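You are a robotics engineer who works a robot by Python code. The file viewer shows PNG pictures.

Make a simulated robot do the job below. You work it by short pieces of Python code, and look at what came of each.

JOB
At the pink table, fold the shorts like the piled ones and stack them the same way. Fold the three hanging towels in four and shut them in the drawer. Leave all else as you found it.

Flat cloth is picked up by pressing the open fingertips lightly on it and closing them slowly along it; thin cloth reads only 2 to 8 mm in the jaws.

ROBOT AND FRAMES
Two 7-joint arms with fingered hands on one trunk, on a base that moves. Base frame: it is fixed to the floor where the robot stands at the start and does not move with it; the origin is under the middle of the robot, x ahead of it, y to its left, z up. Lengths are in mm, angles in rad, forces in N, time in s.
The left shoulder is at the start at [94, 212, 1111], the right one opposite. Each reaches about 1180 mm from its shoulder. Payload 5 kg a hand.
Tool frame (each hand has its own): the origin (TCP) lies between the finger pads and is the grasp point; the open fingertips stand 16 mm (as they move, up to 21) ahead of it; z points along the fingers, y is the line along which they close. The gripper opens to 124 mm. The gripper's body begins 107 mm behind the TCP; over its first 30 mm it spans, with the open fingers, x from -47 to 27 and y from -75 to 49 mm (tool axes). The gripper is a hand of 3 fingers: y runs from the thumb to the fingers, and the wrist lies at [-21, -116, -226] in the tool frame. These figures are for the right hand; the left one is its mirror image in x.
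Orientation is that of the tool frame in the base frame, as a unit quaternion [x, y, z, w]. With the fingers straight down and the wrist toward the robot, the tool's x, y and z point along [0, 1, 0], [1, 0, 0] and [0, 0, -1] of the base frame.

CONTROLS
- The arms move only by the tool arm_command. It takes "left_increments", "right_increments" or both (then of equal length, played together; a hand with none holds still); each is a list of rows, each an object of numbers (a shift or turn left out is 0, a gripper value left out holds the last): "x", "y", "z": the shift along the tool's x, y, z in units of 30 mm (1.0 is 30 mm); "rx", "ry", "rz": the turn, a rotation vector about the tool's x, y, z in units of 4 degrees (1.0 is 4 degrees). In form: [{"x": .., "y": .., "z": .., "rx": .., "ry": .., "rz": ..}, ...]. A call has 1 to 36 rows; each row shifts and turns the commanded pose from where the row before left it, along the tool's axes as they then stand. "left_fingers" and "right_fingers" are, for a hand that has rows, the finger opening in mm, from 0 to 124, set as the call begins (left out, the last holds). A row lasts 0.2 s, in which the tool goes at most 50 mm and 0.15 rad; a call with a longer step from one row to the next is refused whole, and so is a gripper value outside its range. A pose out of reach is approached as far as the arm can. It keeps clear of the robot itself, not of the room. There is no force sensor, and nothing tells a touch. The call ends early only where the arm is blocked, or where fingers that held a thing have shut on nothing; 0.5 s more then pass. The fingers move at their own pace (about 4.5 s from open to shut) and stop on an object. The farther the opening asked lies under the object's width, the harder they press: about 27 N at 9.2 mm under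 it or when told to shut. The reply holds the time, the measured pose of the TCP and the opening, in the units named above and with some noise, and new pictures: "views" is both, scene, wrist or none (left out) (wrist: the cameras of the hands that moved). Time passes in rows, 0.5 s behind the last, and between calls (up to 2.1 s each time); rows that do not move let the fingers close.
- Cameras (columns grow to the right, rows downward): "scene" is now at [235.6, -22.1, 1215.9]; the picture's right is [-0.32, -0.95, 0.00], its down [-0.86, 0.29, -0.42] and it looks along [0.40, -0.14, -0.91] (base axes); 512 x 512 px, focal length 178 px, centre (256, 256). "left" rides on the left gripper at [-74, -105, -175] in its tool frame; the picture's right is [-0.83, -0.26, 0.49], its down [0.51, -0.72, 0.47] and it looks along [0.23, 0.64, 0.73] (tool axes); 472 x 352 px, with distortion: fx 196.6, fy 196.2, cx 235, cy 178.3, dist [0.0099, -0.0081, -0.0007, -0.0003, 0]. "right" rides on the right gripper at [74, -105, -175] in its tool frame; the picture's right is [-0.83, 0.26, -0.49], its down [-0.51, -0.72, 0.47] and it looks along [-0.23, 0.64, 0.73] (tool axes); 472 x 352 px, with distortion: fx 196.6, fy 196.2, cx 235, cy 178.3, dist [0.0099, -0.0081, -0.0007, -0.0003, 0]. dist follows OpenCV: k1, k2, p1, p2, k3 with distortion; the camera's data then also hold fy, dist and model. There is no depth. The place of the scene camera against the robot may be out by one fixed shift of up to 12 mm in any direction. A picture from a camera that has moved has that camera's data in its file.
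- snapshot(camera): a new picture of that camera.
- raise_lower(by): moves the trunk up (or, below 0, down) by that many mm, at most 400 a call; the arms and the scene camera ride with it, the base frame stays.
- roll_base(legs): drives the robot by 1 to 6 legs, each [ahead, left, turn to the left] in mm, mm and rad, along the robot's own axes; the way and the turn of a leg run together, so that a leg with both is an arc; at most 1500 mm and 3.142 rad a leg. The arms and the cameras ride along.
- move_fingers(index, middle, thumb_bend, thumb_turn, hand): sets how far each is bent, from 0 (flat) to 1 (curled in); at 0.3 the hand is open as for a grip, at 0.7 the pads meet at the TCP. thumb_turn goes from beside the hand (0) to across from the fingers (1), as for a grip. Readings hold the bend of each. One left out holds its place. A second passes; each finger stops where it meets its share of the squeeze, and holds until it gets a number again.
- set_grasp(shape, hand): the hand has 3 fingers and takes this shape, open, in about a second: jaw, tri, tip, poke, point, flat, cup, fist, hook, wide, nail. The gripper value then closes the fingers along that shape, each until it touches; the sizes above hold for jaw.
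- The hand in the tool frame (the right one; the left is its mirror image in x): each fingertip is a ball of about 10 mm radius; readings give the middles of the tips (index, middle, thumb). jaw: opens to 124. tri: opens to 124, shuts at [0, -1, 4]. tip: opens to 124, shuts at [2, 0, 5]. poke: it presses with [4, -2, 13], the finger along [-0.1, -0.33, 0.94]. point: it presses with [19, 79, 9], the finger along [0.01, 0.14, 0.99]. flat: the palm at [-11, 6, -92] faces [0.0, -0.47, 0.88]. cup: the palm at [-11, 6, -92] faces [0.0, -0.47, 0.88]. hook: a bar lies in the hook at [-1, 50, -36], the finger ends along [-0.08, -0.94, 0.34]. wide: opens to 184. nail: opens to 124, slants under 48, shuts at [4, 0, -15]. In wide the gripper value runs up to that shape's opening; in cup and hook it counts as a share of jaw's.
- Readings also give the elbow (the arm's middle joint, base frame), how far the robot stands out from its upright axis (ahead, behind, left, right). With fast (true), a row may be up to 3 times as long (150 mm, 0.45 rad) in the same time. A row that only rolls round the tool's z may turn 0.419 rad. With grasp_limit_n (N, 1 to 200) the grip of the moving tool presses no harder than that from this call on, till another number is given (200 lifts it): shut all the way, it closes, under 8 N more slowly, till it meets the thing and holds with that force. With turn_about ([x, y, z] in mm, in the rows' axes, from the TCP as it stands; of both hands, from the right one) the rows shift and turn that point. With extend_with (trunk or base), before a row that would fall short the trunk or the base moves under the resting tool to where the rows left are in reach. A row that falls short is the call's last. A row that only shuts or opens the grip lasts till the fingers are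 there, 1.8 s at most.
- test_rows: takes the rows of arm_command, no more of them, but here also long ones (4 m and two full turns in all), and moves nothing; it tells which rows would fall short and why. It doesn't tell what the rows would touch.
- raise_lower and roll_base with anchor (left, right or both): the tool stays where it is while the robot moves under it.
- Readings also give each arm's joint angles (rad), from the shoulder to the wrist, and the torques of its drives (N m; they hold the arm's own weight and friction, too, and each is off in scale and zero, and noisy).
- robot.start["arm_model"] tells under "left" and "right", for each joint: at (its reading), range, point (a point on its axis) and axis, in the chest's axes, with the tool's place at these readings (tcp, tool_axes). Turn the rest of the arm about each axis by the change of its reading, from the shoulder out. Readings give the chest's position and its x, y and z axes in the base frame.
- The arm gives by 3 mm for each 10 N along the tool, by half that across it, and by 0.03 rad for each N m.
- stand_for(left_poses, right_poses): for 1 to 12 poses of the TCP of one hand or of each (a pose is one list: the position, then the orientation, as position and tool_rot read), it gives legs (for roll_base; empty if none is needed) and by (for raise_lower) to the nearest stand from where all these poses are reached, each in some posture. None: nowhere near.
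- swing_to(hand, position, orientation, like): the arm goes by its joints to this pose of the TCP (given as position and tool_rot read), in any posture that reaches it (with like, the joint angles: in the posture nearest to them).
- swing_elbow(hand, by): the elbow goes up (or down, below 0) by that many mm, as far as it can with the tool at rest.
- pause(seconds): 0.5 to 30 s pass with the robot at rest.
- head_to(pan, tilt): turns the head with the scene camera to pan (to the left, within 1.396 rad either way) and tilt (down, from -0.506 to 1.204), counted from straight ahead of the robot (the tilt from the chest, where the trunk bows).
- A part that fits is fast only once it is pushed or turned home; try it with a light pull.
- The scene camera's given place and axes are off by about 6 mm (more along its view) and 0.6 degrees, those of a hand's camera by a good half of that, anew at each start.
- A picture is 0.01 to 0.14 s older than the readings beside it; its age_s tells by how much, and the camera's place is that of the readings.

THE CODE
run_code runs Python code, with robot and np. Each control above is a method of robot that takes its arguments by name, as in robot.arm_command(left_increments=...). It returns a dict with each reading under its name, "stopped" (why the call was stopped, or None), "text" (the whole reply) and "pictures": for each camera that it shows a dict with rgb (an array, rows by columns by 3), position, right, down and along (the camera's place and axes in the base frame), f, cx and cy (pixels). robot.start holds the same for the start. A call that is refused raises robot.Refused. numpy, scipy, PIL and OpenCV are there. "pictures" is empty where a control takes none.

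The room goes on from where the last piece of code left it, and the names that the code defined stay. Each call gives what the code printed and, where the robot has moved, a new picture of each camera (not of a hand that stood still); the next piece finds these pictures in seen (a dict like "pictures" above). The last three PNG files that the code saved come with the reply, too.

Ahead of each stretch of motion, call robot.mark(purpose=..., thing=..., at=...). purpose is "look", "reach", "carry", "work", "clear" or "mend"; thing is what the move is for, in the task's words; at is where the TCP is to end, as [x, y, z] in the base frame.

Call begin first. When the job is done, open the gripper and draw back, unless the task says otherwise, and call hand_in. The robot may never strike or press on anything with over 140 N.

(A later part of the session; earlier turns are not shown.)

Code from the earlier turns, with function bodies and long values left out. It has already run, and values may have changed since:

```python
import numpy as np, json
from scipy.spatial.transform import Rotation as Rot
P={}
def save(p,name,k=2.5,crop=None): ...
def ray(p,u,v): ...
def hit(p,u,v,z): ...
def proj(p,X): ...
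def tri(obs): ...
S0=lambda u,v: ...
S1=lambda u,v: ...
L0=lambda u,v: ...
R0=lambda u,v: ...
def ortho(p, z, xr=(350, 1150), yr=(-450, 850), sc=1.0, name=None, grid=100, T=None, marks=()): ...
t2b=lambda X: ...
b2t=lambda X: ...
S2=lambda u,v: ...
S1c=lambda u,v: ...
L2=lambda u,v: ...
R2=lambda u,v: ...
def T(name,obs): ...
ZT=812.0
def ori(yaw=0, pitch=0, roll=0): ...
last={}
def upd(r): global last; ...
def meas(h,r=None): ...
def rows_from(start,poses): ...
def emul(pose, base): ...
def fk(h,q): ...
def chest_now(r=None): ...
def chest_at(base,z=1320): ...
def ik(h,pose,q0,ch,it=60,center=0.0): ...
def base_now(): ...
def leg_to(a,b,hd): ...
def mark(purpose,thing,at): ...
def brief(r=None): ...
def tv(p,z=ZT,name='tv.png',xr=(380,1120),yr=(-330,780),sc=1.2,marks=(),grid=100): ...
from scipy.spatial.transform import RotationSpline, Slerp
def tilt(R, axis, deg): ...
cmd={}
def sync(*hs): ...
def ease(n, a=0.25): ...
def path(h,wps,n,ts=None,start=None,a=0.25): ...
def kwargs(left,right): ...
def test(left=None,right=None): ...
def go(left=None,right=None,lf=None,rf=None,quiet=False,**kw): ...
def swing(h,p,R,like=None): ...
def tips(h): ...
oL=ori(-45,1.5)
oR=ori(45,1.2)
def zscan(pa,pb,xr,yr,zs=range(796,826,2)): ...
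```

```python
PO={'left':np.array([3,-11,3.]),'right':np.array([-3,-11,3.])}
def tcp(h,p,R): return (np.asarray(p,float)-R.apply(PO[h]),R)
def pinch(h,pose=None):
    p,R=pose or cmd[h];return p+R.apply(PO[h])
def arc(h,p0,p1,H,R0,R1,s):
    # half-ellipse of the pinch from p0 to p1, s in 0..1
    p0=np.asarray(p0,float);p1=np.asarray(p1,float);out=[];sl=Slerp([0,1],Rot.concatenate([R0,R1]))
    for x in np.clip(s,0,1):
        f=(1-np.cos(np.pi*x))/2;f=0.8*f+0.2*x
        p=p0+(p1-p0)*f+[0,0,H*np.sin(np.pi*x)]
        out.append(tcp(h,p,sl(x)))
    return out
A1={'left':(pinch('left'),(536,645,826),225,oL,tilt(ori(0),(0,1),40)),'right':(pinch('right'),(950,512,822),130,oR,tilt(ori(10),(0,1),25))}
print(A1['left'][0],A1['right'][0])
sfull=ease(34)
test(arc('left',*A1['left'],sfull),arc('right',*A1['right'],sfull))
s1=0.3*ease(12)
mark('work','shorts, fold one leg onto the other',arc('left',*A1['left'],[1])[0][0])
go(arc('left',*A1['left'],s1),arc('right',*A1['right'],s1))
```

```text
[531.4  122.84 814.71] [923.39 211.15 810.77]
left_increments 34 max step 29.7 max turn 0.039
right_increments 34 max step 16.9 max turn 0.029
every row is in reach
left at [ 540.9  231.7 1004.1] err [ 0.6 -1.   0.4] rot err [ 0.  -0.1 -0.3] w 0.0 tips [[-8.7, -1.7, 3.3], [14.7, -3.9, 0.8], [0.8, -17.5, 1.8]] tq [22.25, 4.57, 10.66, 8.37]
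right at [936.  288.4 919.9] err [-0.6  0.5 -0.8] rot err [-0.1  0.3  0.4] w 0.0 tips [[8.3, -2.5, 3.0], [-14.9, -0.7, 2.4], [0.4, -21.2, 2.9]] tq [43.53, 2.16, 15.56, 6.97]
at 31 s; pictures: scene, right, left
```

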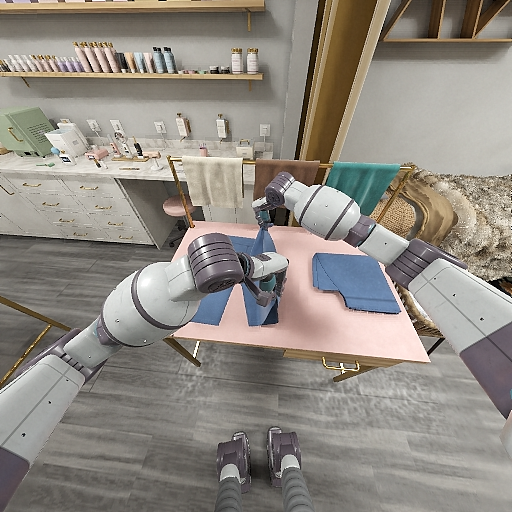

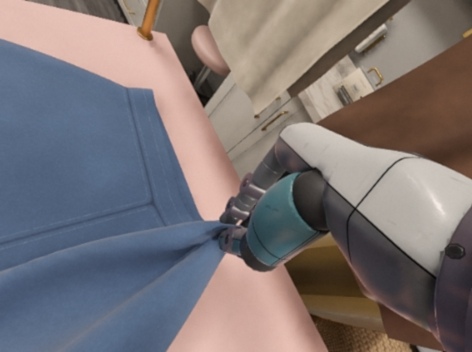

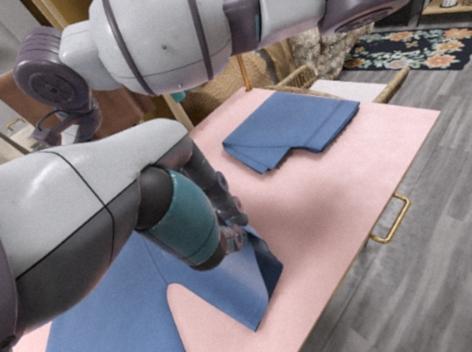

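```python
save(seen['left'],'a.png',5,(120,130,350,352));save(seen['scene'],'b.png',7,(170,170,350,350))
```

```text
at 31 s; pictures: a.png, b.png
```

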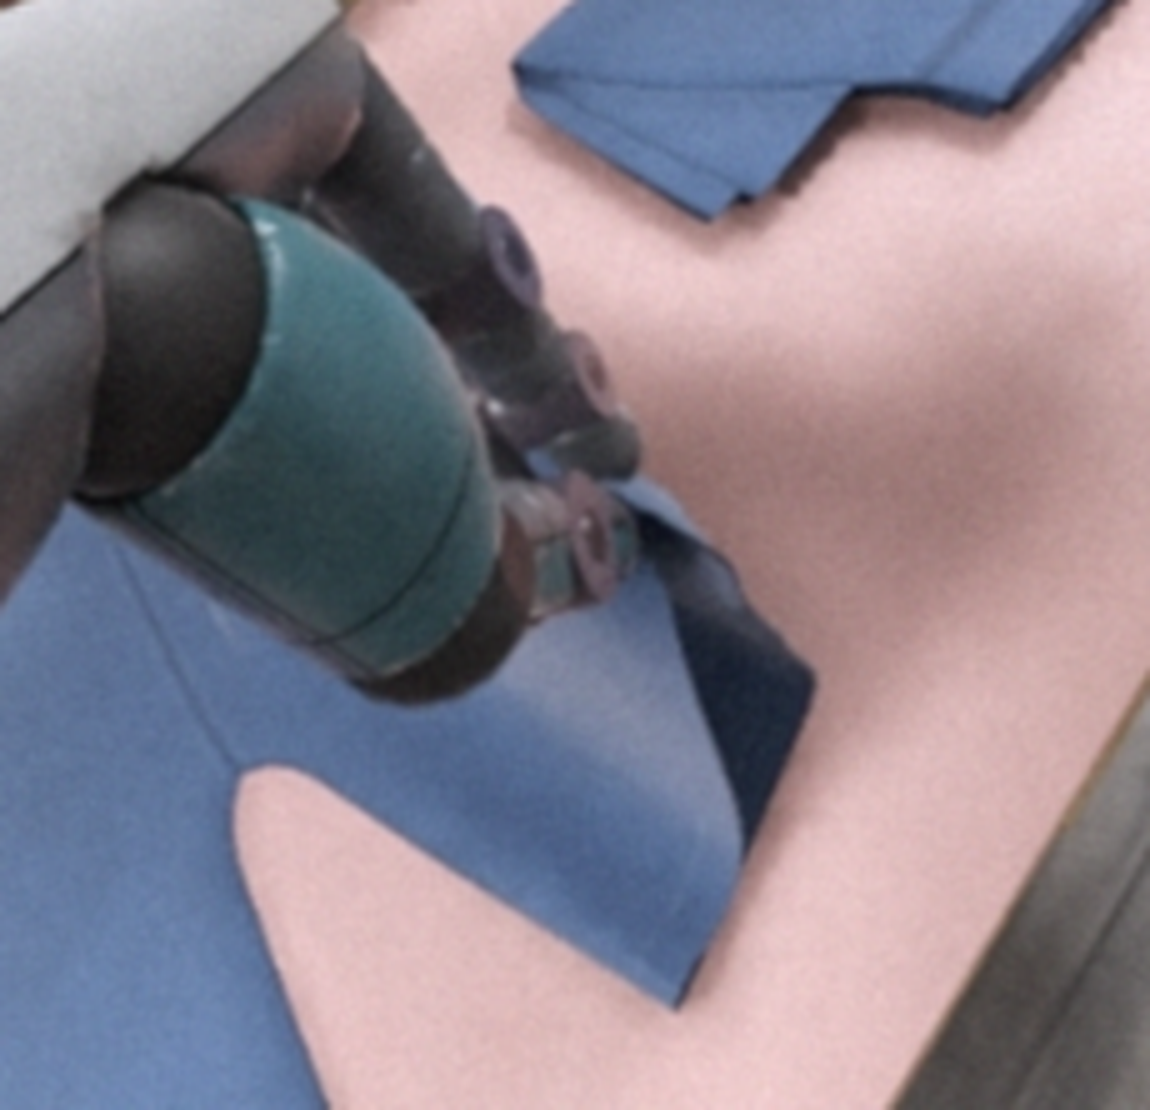

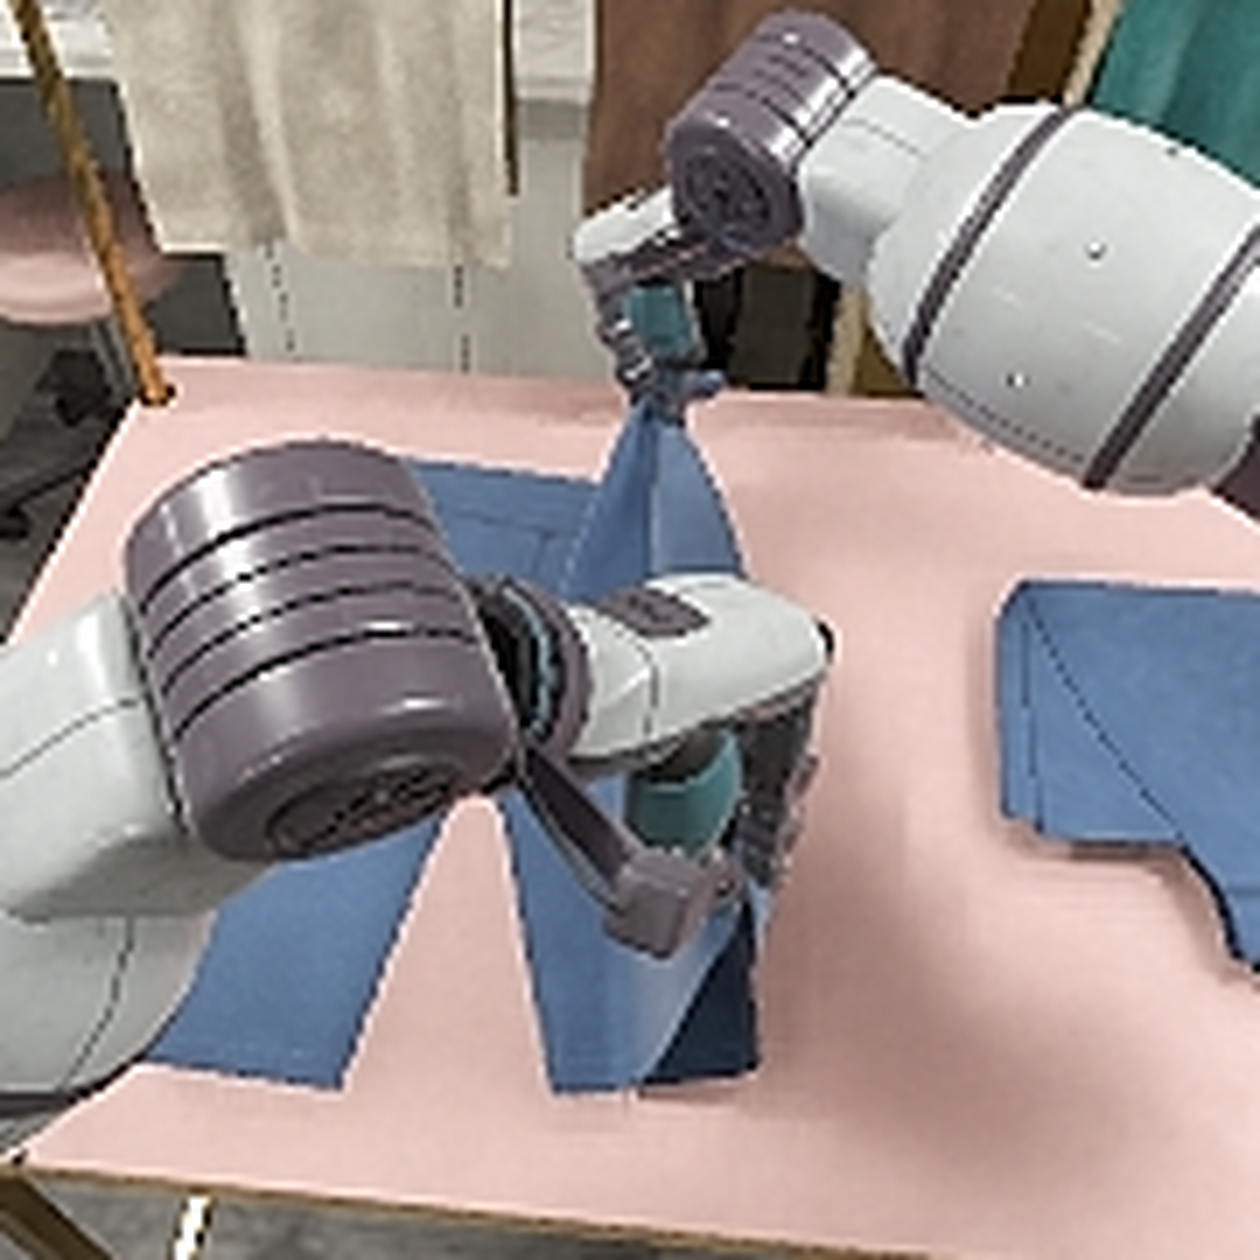

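```python
A1['left']=(A1['left'][0],(545,660,826),235,oL,A1['left'][4])
s2=0.3+0.6*ease(22)
go(arc('left',*A1['left'],s2),arc('right',*A1['right'],s2))
save(robot.snapshot(camera='scene')['pictures']['scene'],'b.png',6,(110,170,330,350))
```

```text
left at [556.5 636.8 903.7] err [ 1.3 -0.5  1. ] rot err [ 0.1 -0.4  0. ] w 0.0 tips [[-8.9, -2.2, 2.7], [15.9, -0.6, 3.0], [1.5, -17.7, 2.3]] tq [9.63, 29.59, 15.1, 6.89]
right at [956.5 509.  862.3] err [-2.4  2.6 -0.2] rot err [-0.1  0.3  0.4] w 0.0 tips [[8.3, -2.5, 3.0], [-14.9, -0.7, 2.4], [0.9, -22.5, 3.1]] tq [51.2, -1.74, 10.35, 3.43]
at 38 s; pictures: scene, right, left, b.png
```

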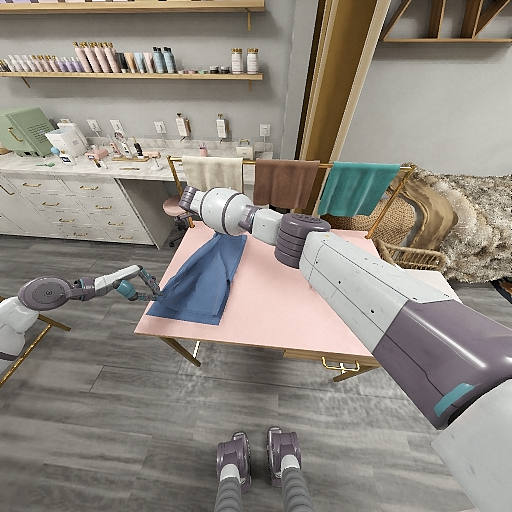

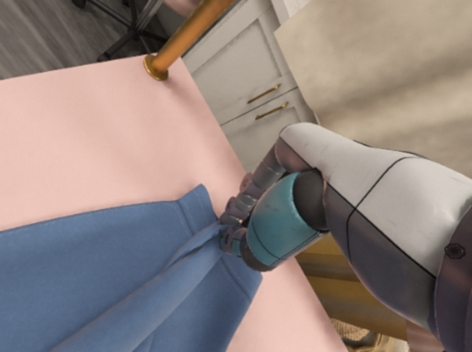

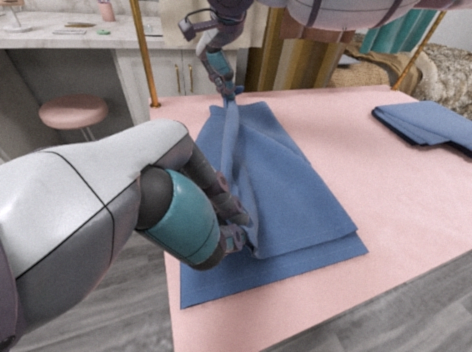

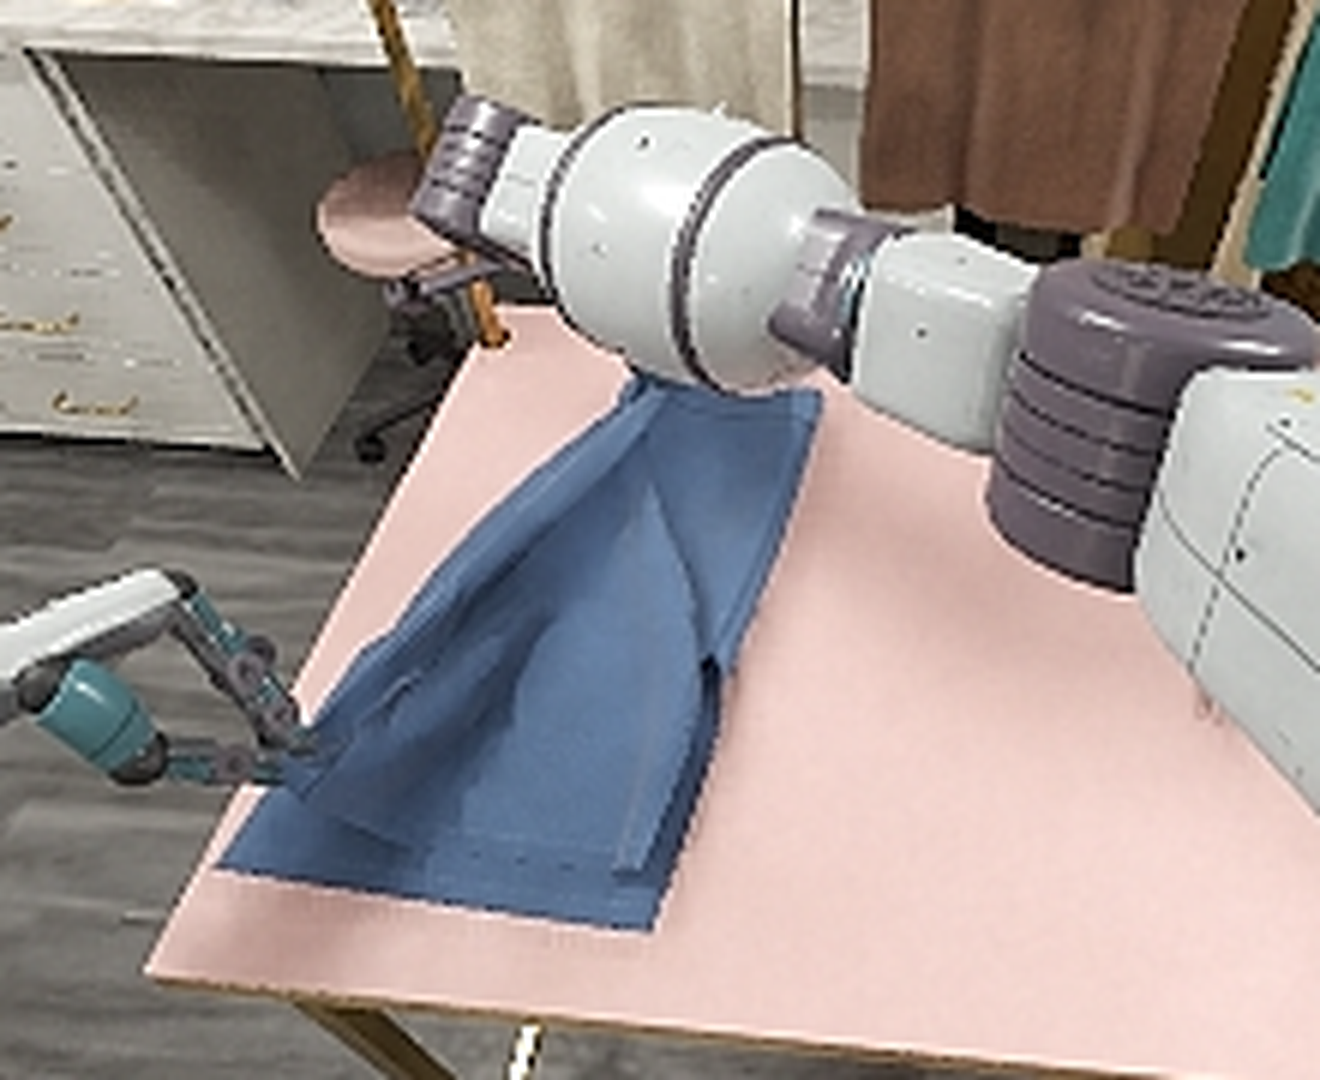

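```python
tv(seen['scene'],ZT,'a.png',xr=(420,1060),yr=(250,760),sc=1.8,marks=[pinch('left'),pinch('right')],grid=50);save(seen['left'],'b.png',5,(140,60,390,330));save(seen['right'],'c.png',6,(100,150,310,352))
```

```text
at 38 s; pictures: a.png, b.png, c.png
```

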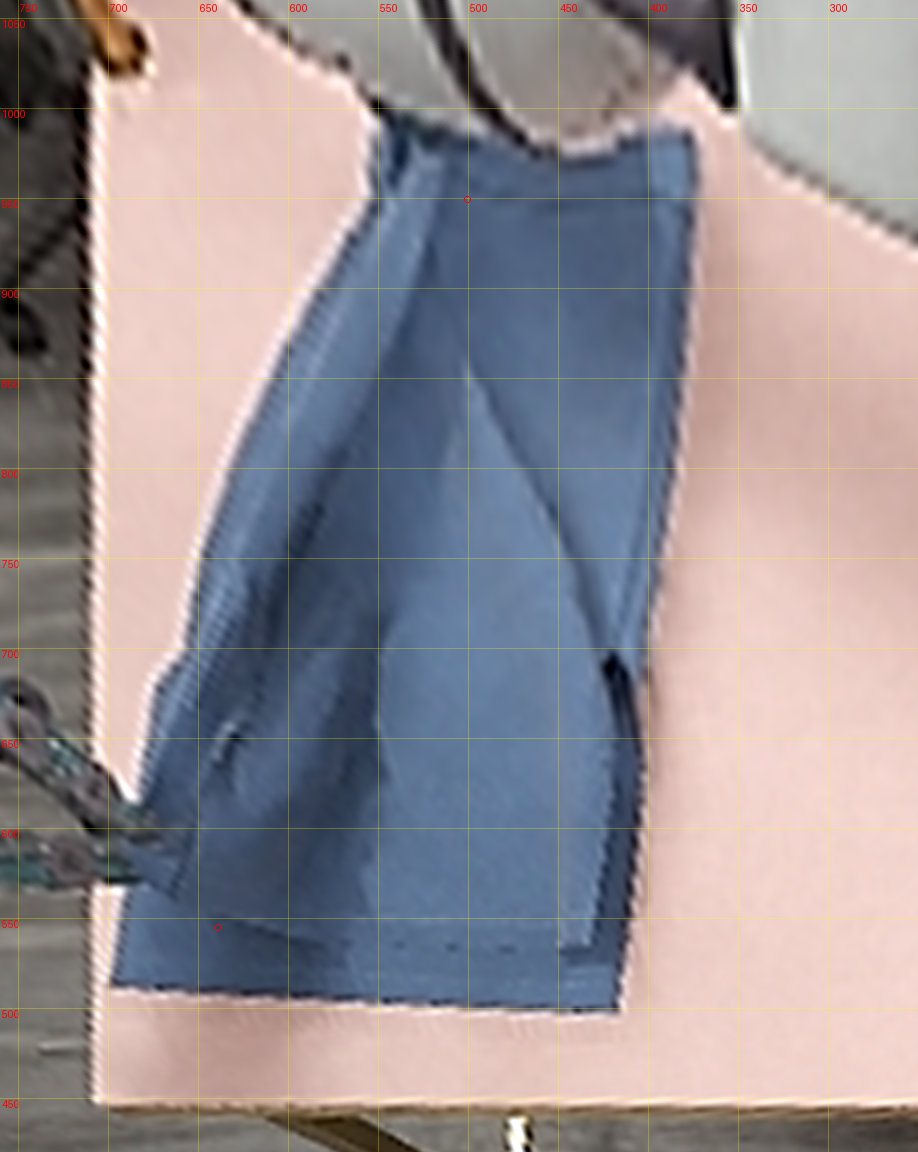

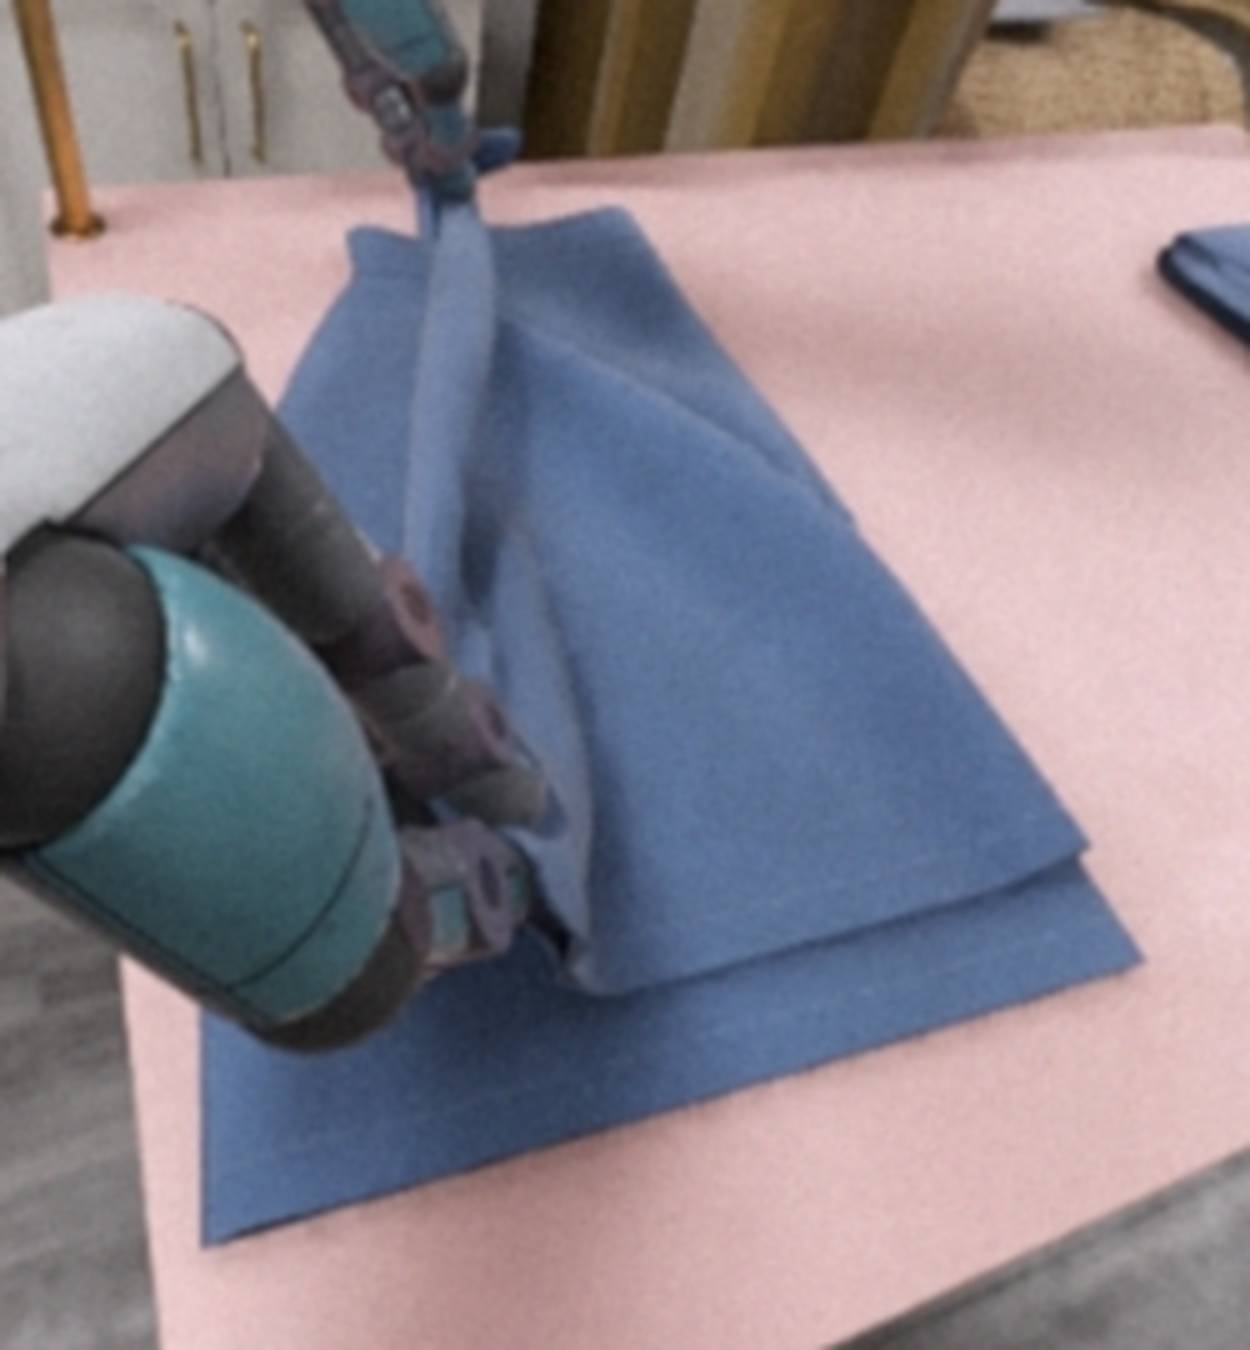

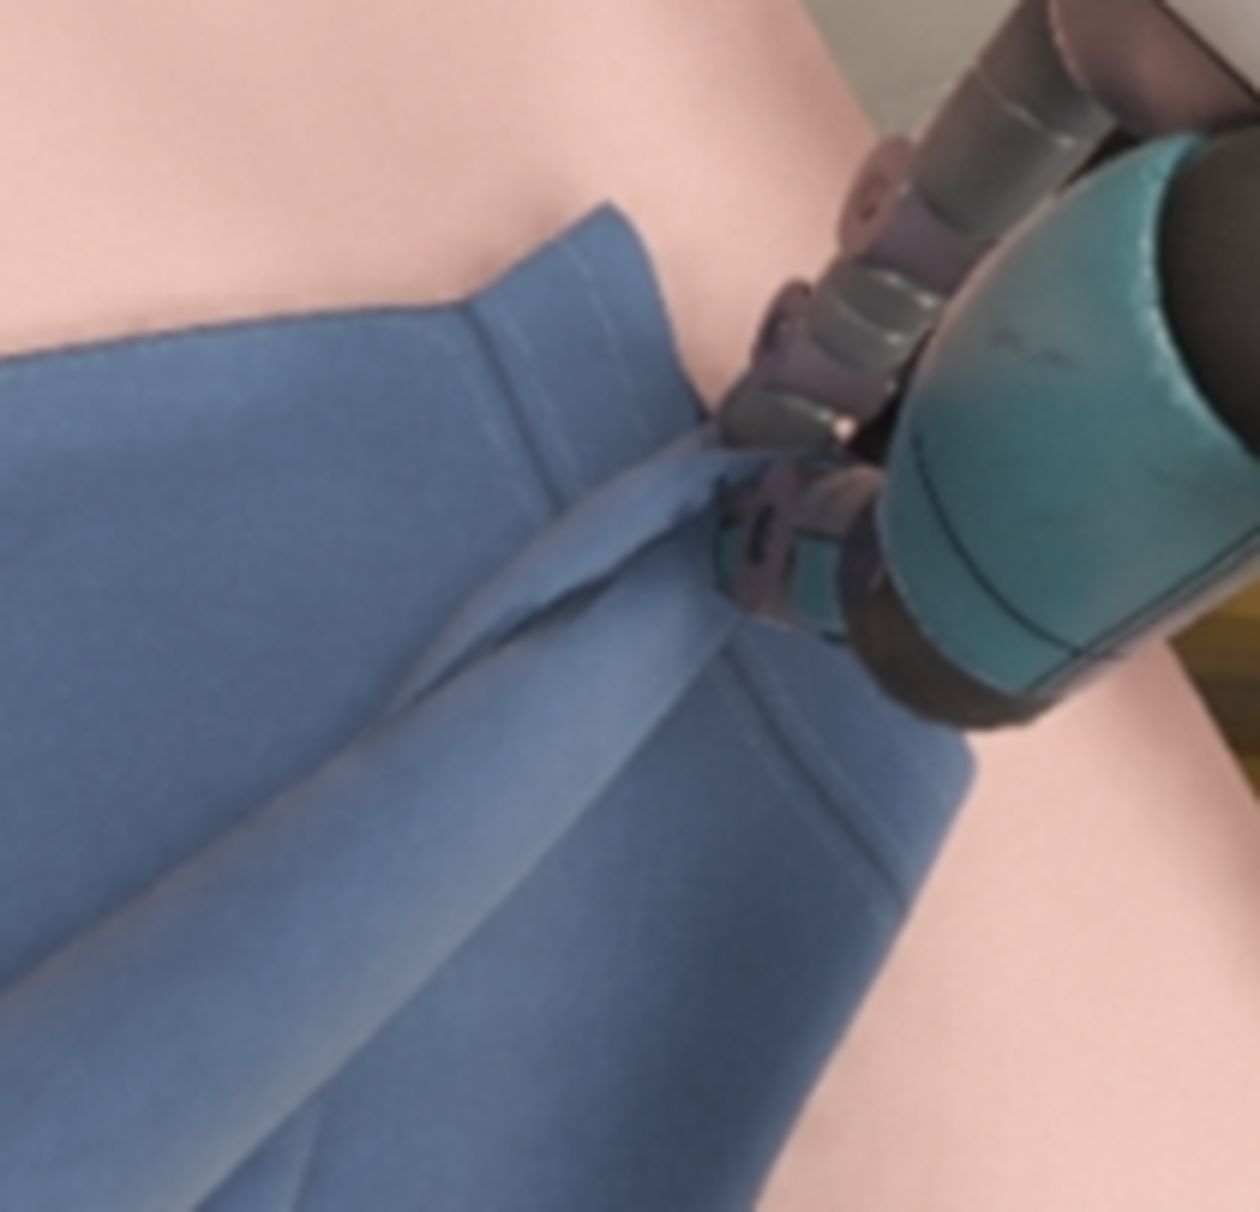

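```python
oR2=tilt(ori(14),(0,1),25);oL2=cmd['left'][1]
go(path('left',[tcp('left',(552,645,885),oL2)],6),path('right',[tcp('right',(955,516,826),oR2)],6))
go(right=[cmd['right']]*7,rf=45)
save(robot.snapshot(camera='left')['pictures']['left'],'b.png',5,(140,60,390,330));save(robot.snapshot(camera='right')['pictures']['right'],'c.png',6,(100,150,310,352))
```

```text
left at [563.  643.7 890.9] err [0.2 0.2 1.4] rot err [ 0.2 -0.3  0. ] w 0.0 tips [[-8.9, -2.2, 2.7], [15.9, -0.6, 3.0], [1.5, -17.7, 2.3]] tq [10.69, 30.14, 13.75, 6.84]
right at [961.9 523.9 826.7] err [-3.1  1.6  0.3] rot err [0.  0.2 0.2] w 0.0 tips [[8.3, -2.5, 3.0], [-14.9, -0.7, 2.4], [0.9, -22.5, 3.1]] tq [50.13, -3.87, 6.48, 1.37]
right at [963.8 522.8 825. ] err [-1.2  0.5 -1.4] rot err [0.  0.2 0.2] w 45.6 tips [[8.4, 32.5, 5.4], [-14.6, 32.0, 3.7], [-0.3, -34.7, 2.7]] tq [49.22, -8.68, 6.89, 3.28]
at 43 s; pictures: scene, right, left, b.png, c.png
```

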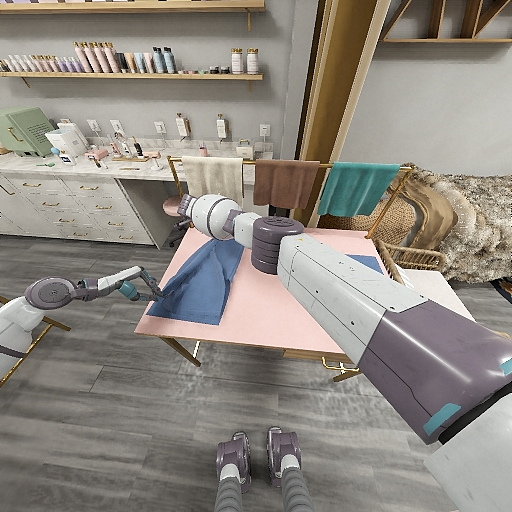

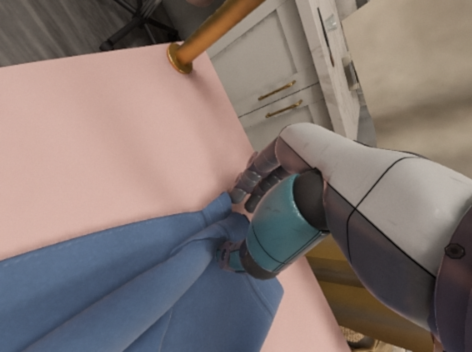

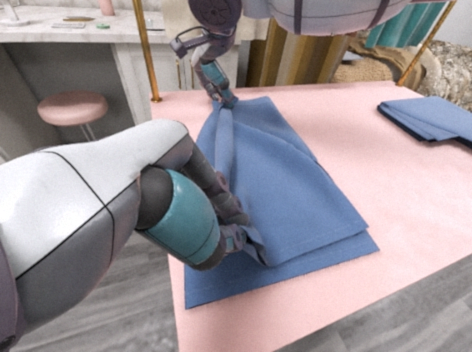

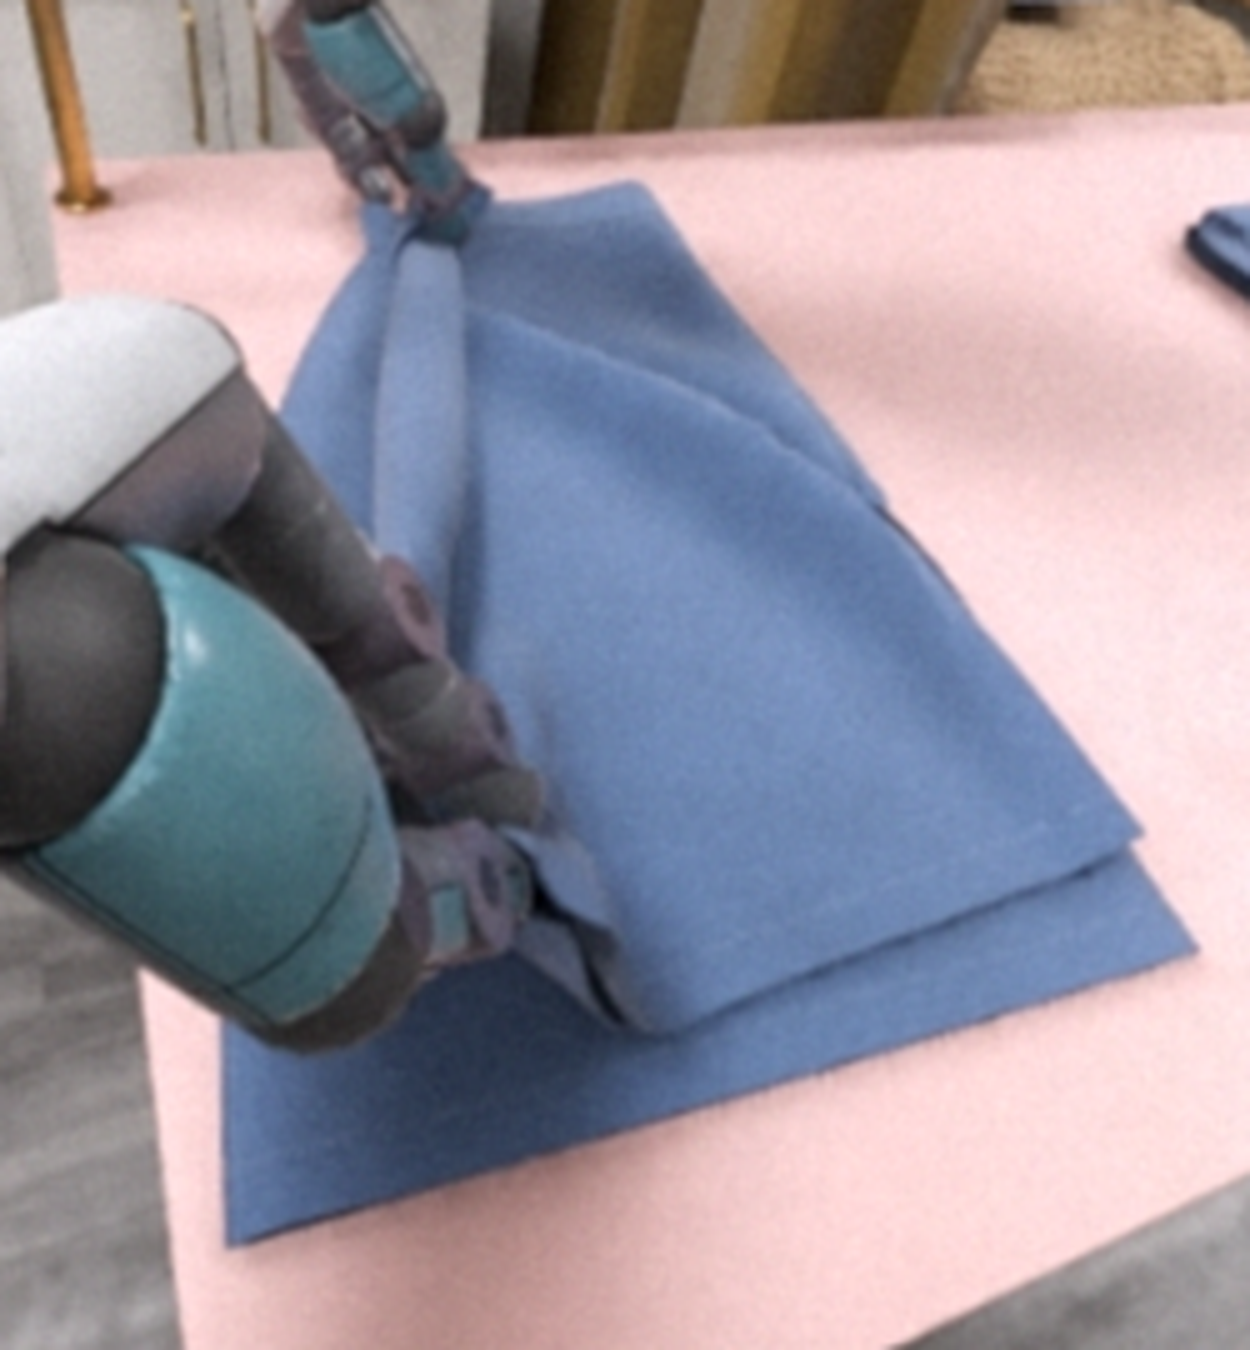

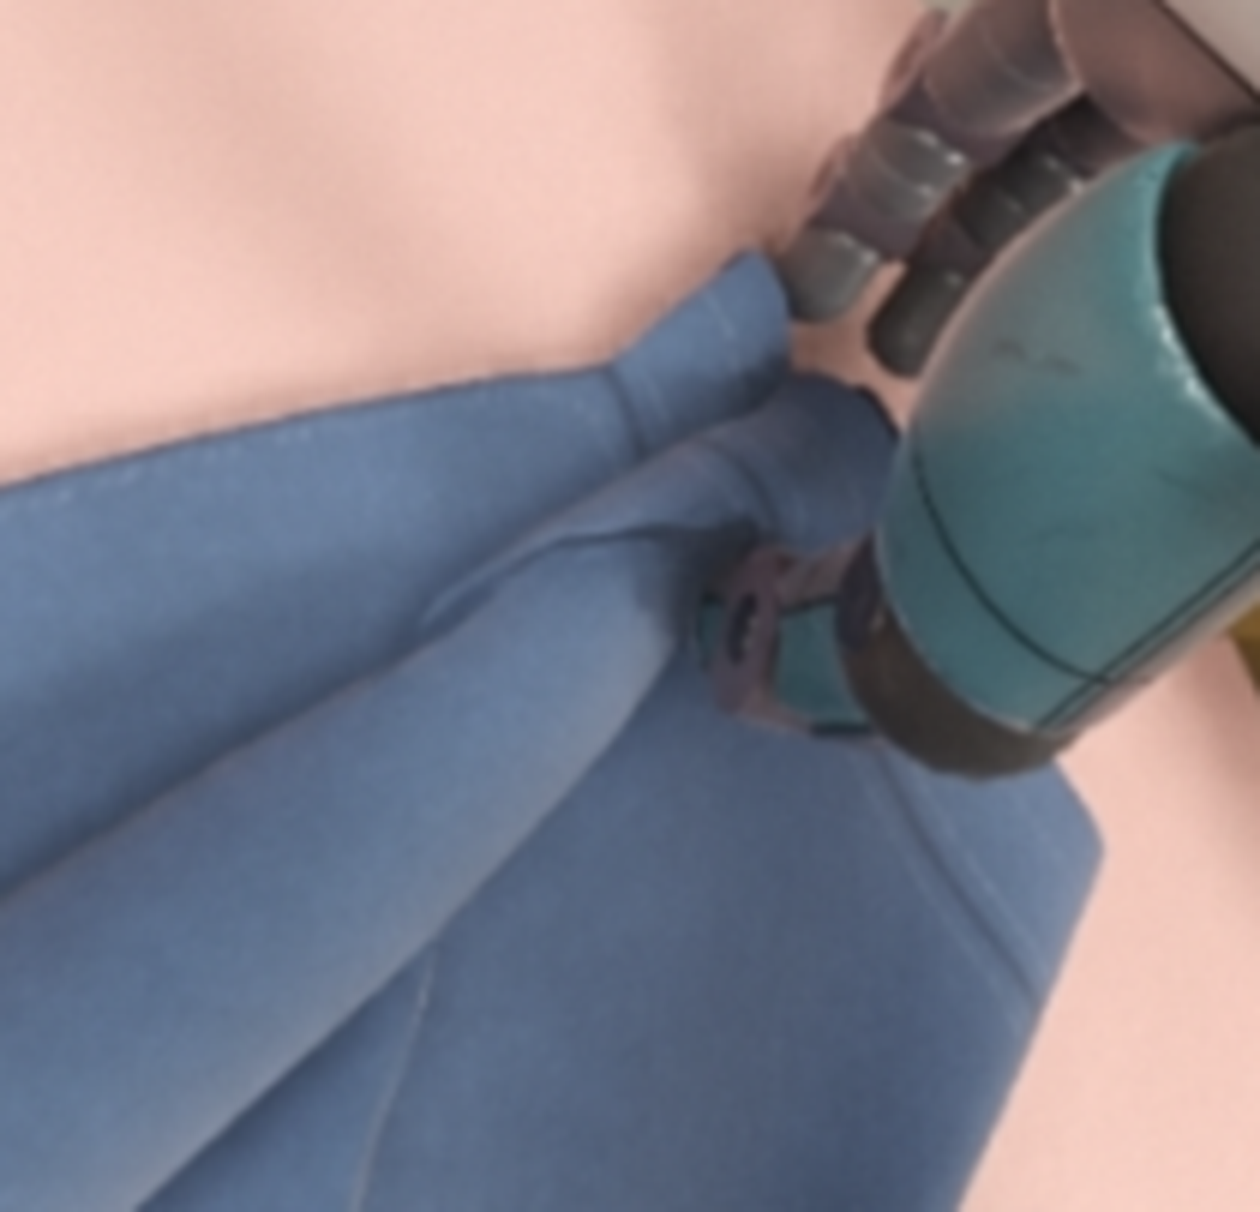

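```python
mark('clear','shorts, waist corner',(900,560,930))
Rp=path('right',[((968,555,829),tilt(ori(22),(0,1),16)),((965,585,845),tilt(ori(30),(0,1),6)),((900,560,930),ori(30))],14)
if test(None,Rp): go(right=Rp)
save(robot.snapshot(camera='left')['pictures']['left'],'b.png',5,(140,60,390,330));save(robot.snapshot(camera='right')['pictures']['right'],'c.png',4,(30,130,330,352))
```

```text
right_increments 14 max step 23.4 max turn 0.095
every row is in reach
right at [898.9 560.3 929.2] err [-1.1  0.3 -0.8] rot err [0.1 0.1 0.1] w 45.6 tips [[8.4, 32.5, 5.4], [-14.6, 32.0, 3.7], [-0.3, -34.7, 2.7]] tq [47.74, -5.4, 15.4, 4.15]
at 48 s; pictures: scene, right, b.png, c.png
```

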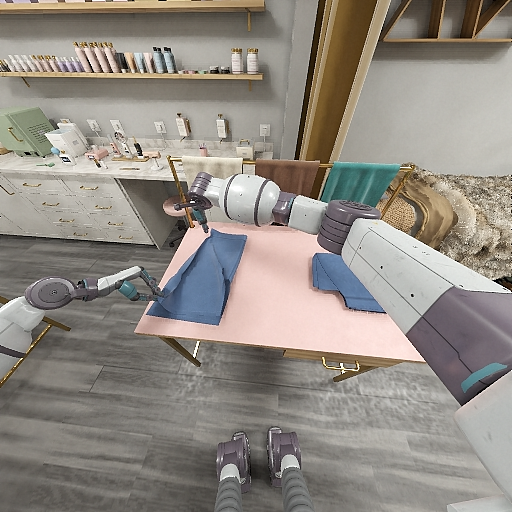

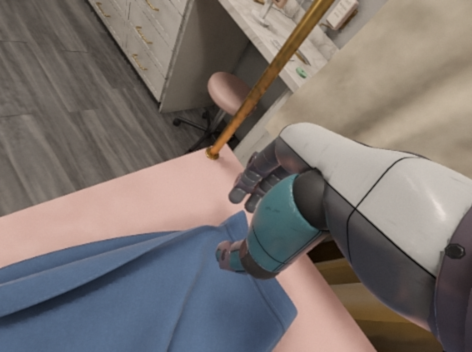

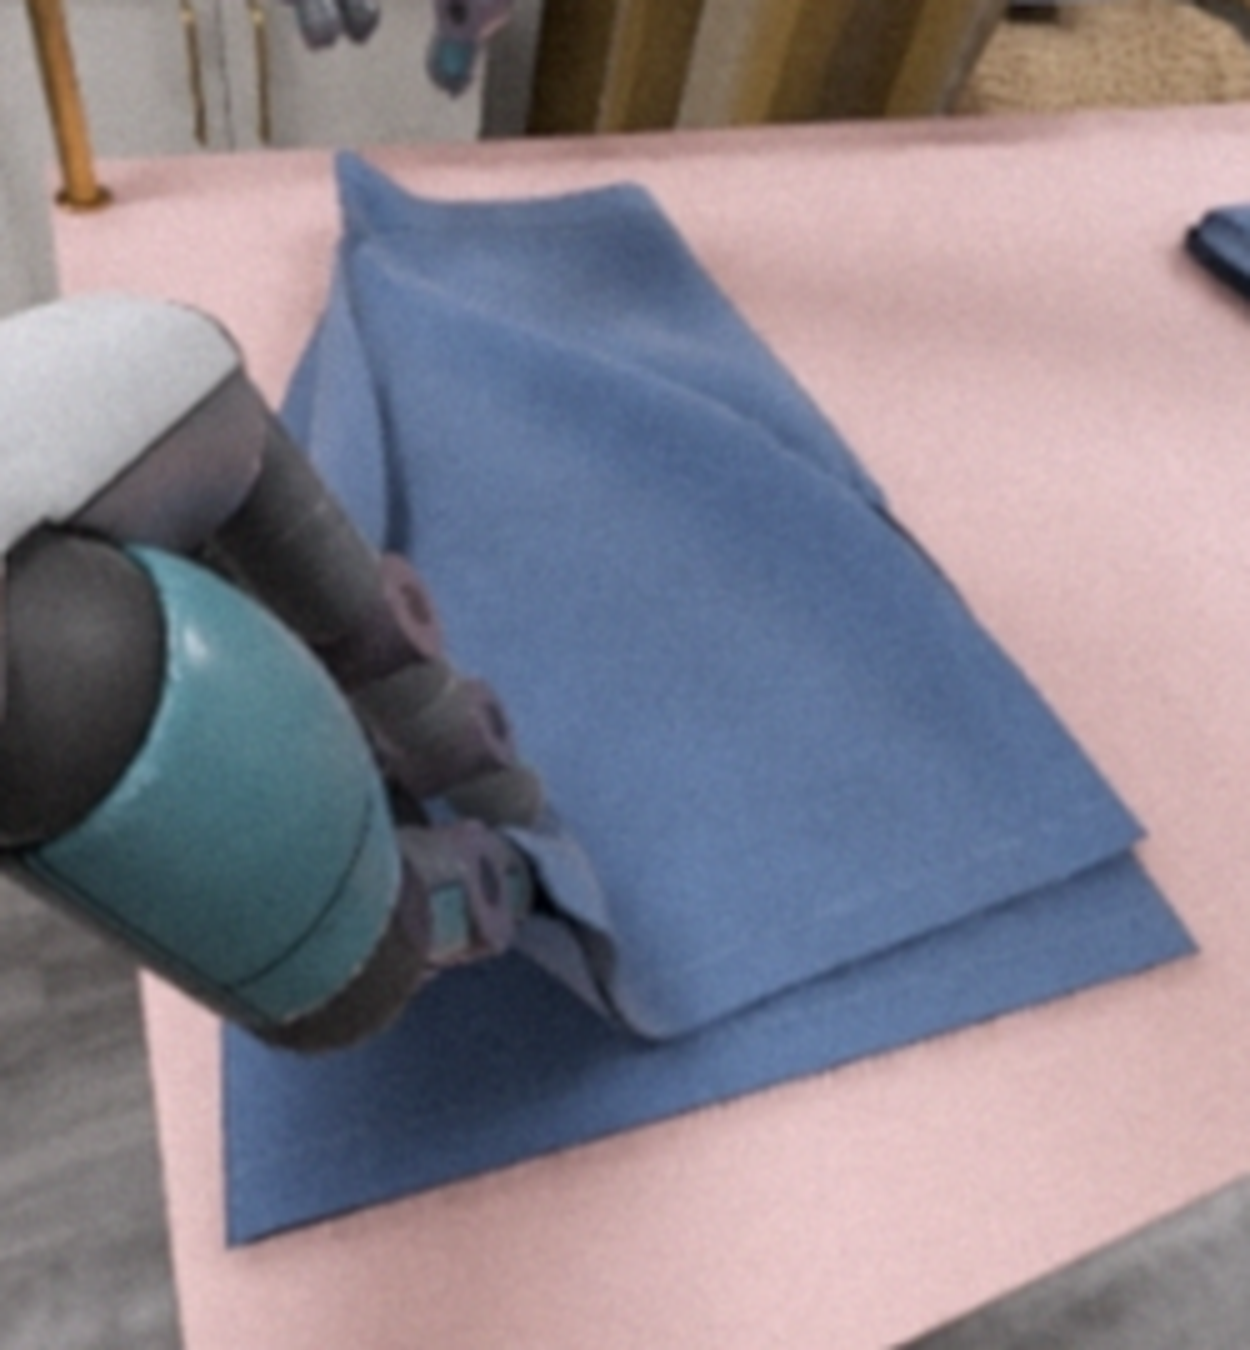

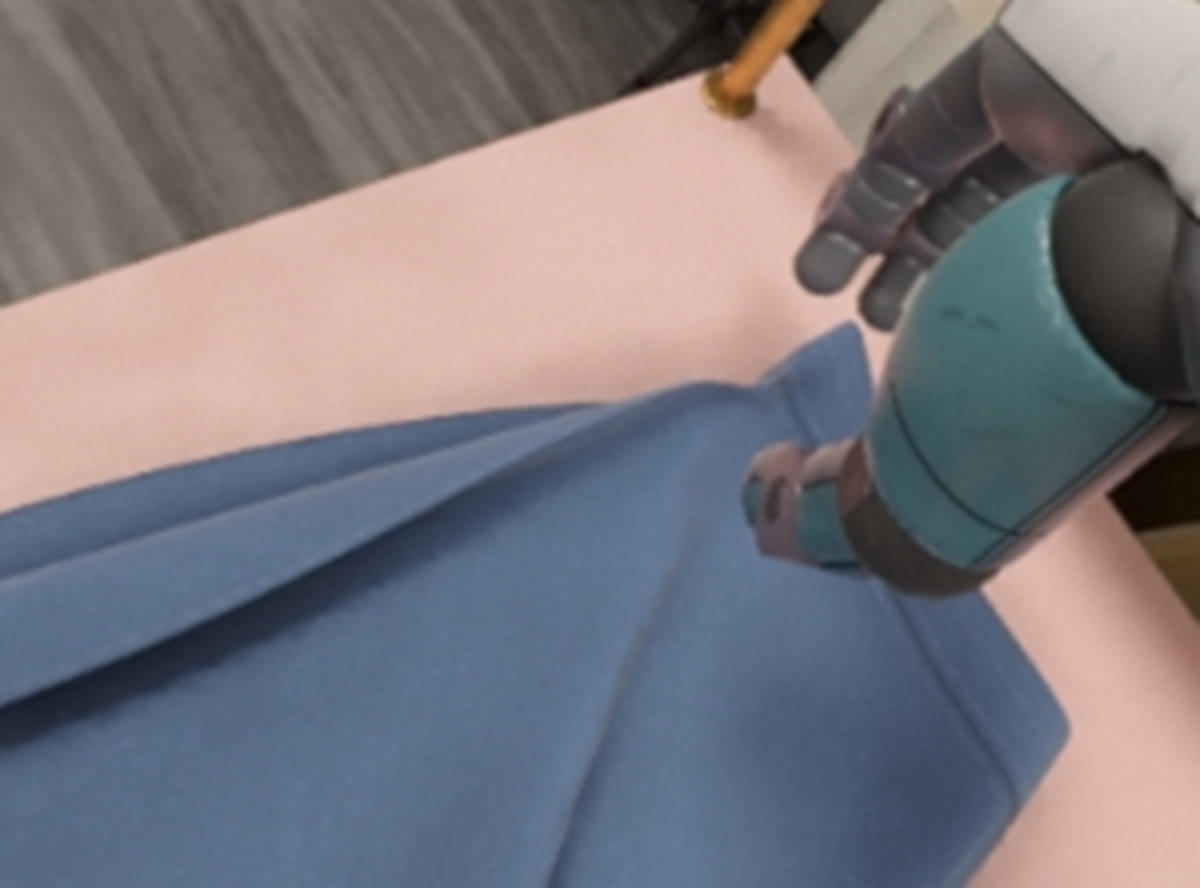

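```python
tv(seen['scene'],ZT,'a.png',xr=(420,1060),yr=(250,760),sc=1.8,marks=[pinch('left')],grid=50)
pl=robot.snapshot(camera='left')['pictures']['left']
tv(pl,812,'b.png',xr=(420,1060),yr=(250,760),sc=1.8,marks=[pinch('left')],grid=50)
tv(seen['right'],808,'c.png',xr=(420,1060),yr=(250,760),sc=1.8,marks=[pinch('left')],grid=50)
```

```text
at 48 s; pictures: a.png, b.png, c.png
```

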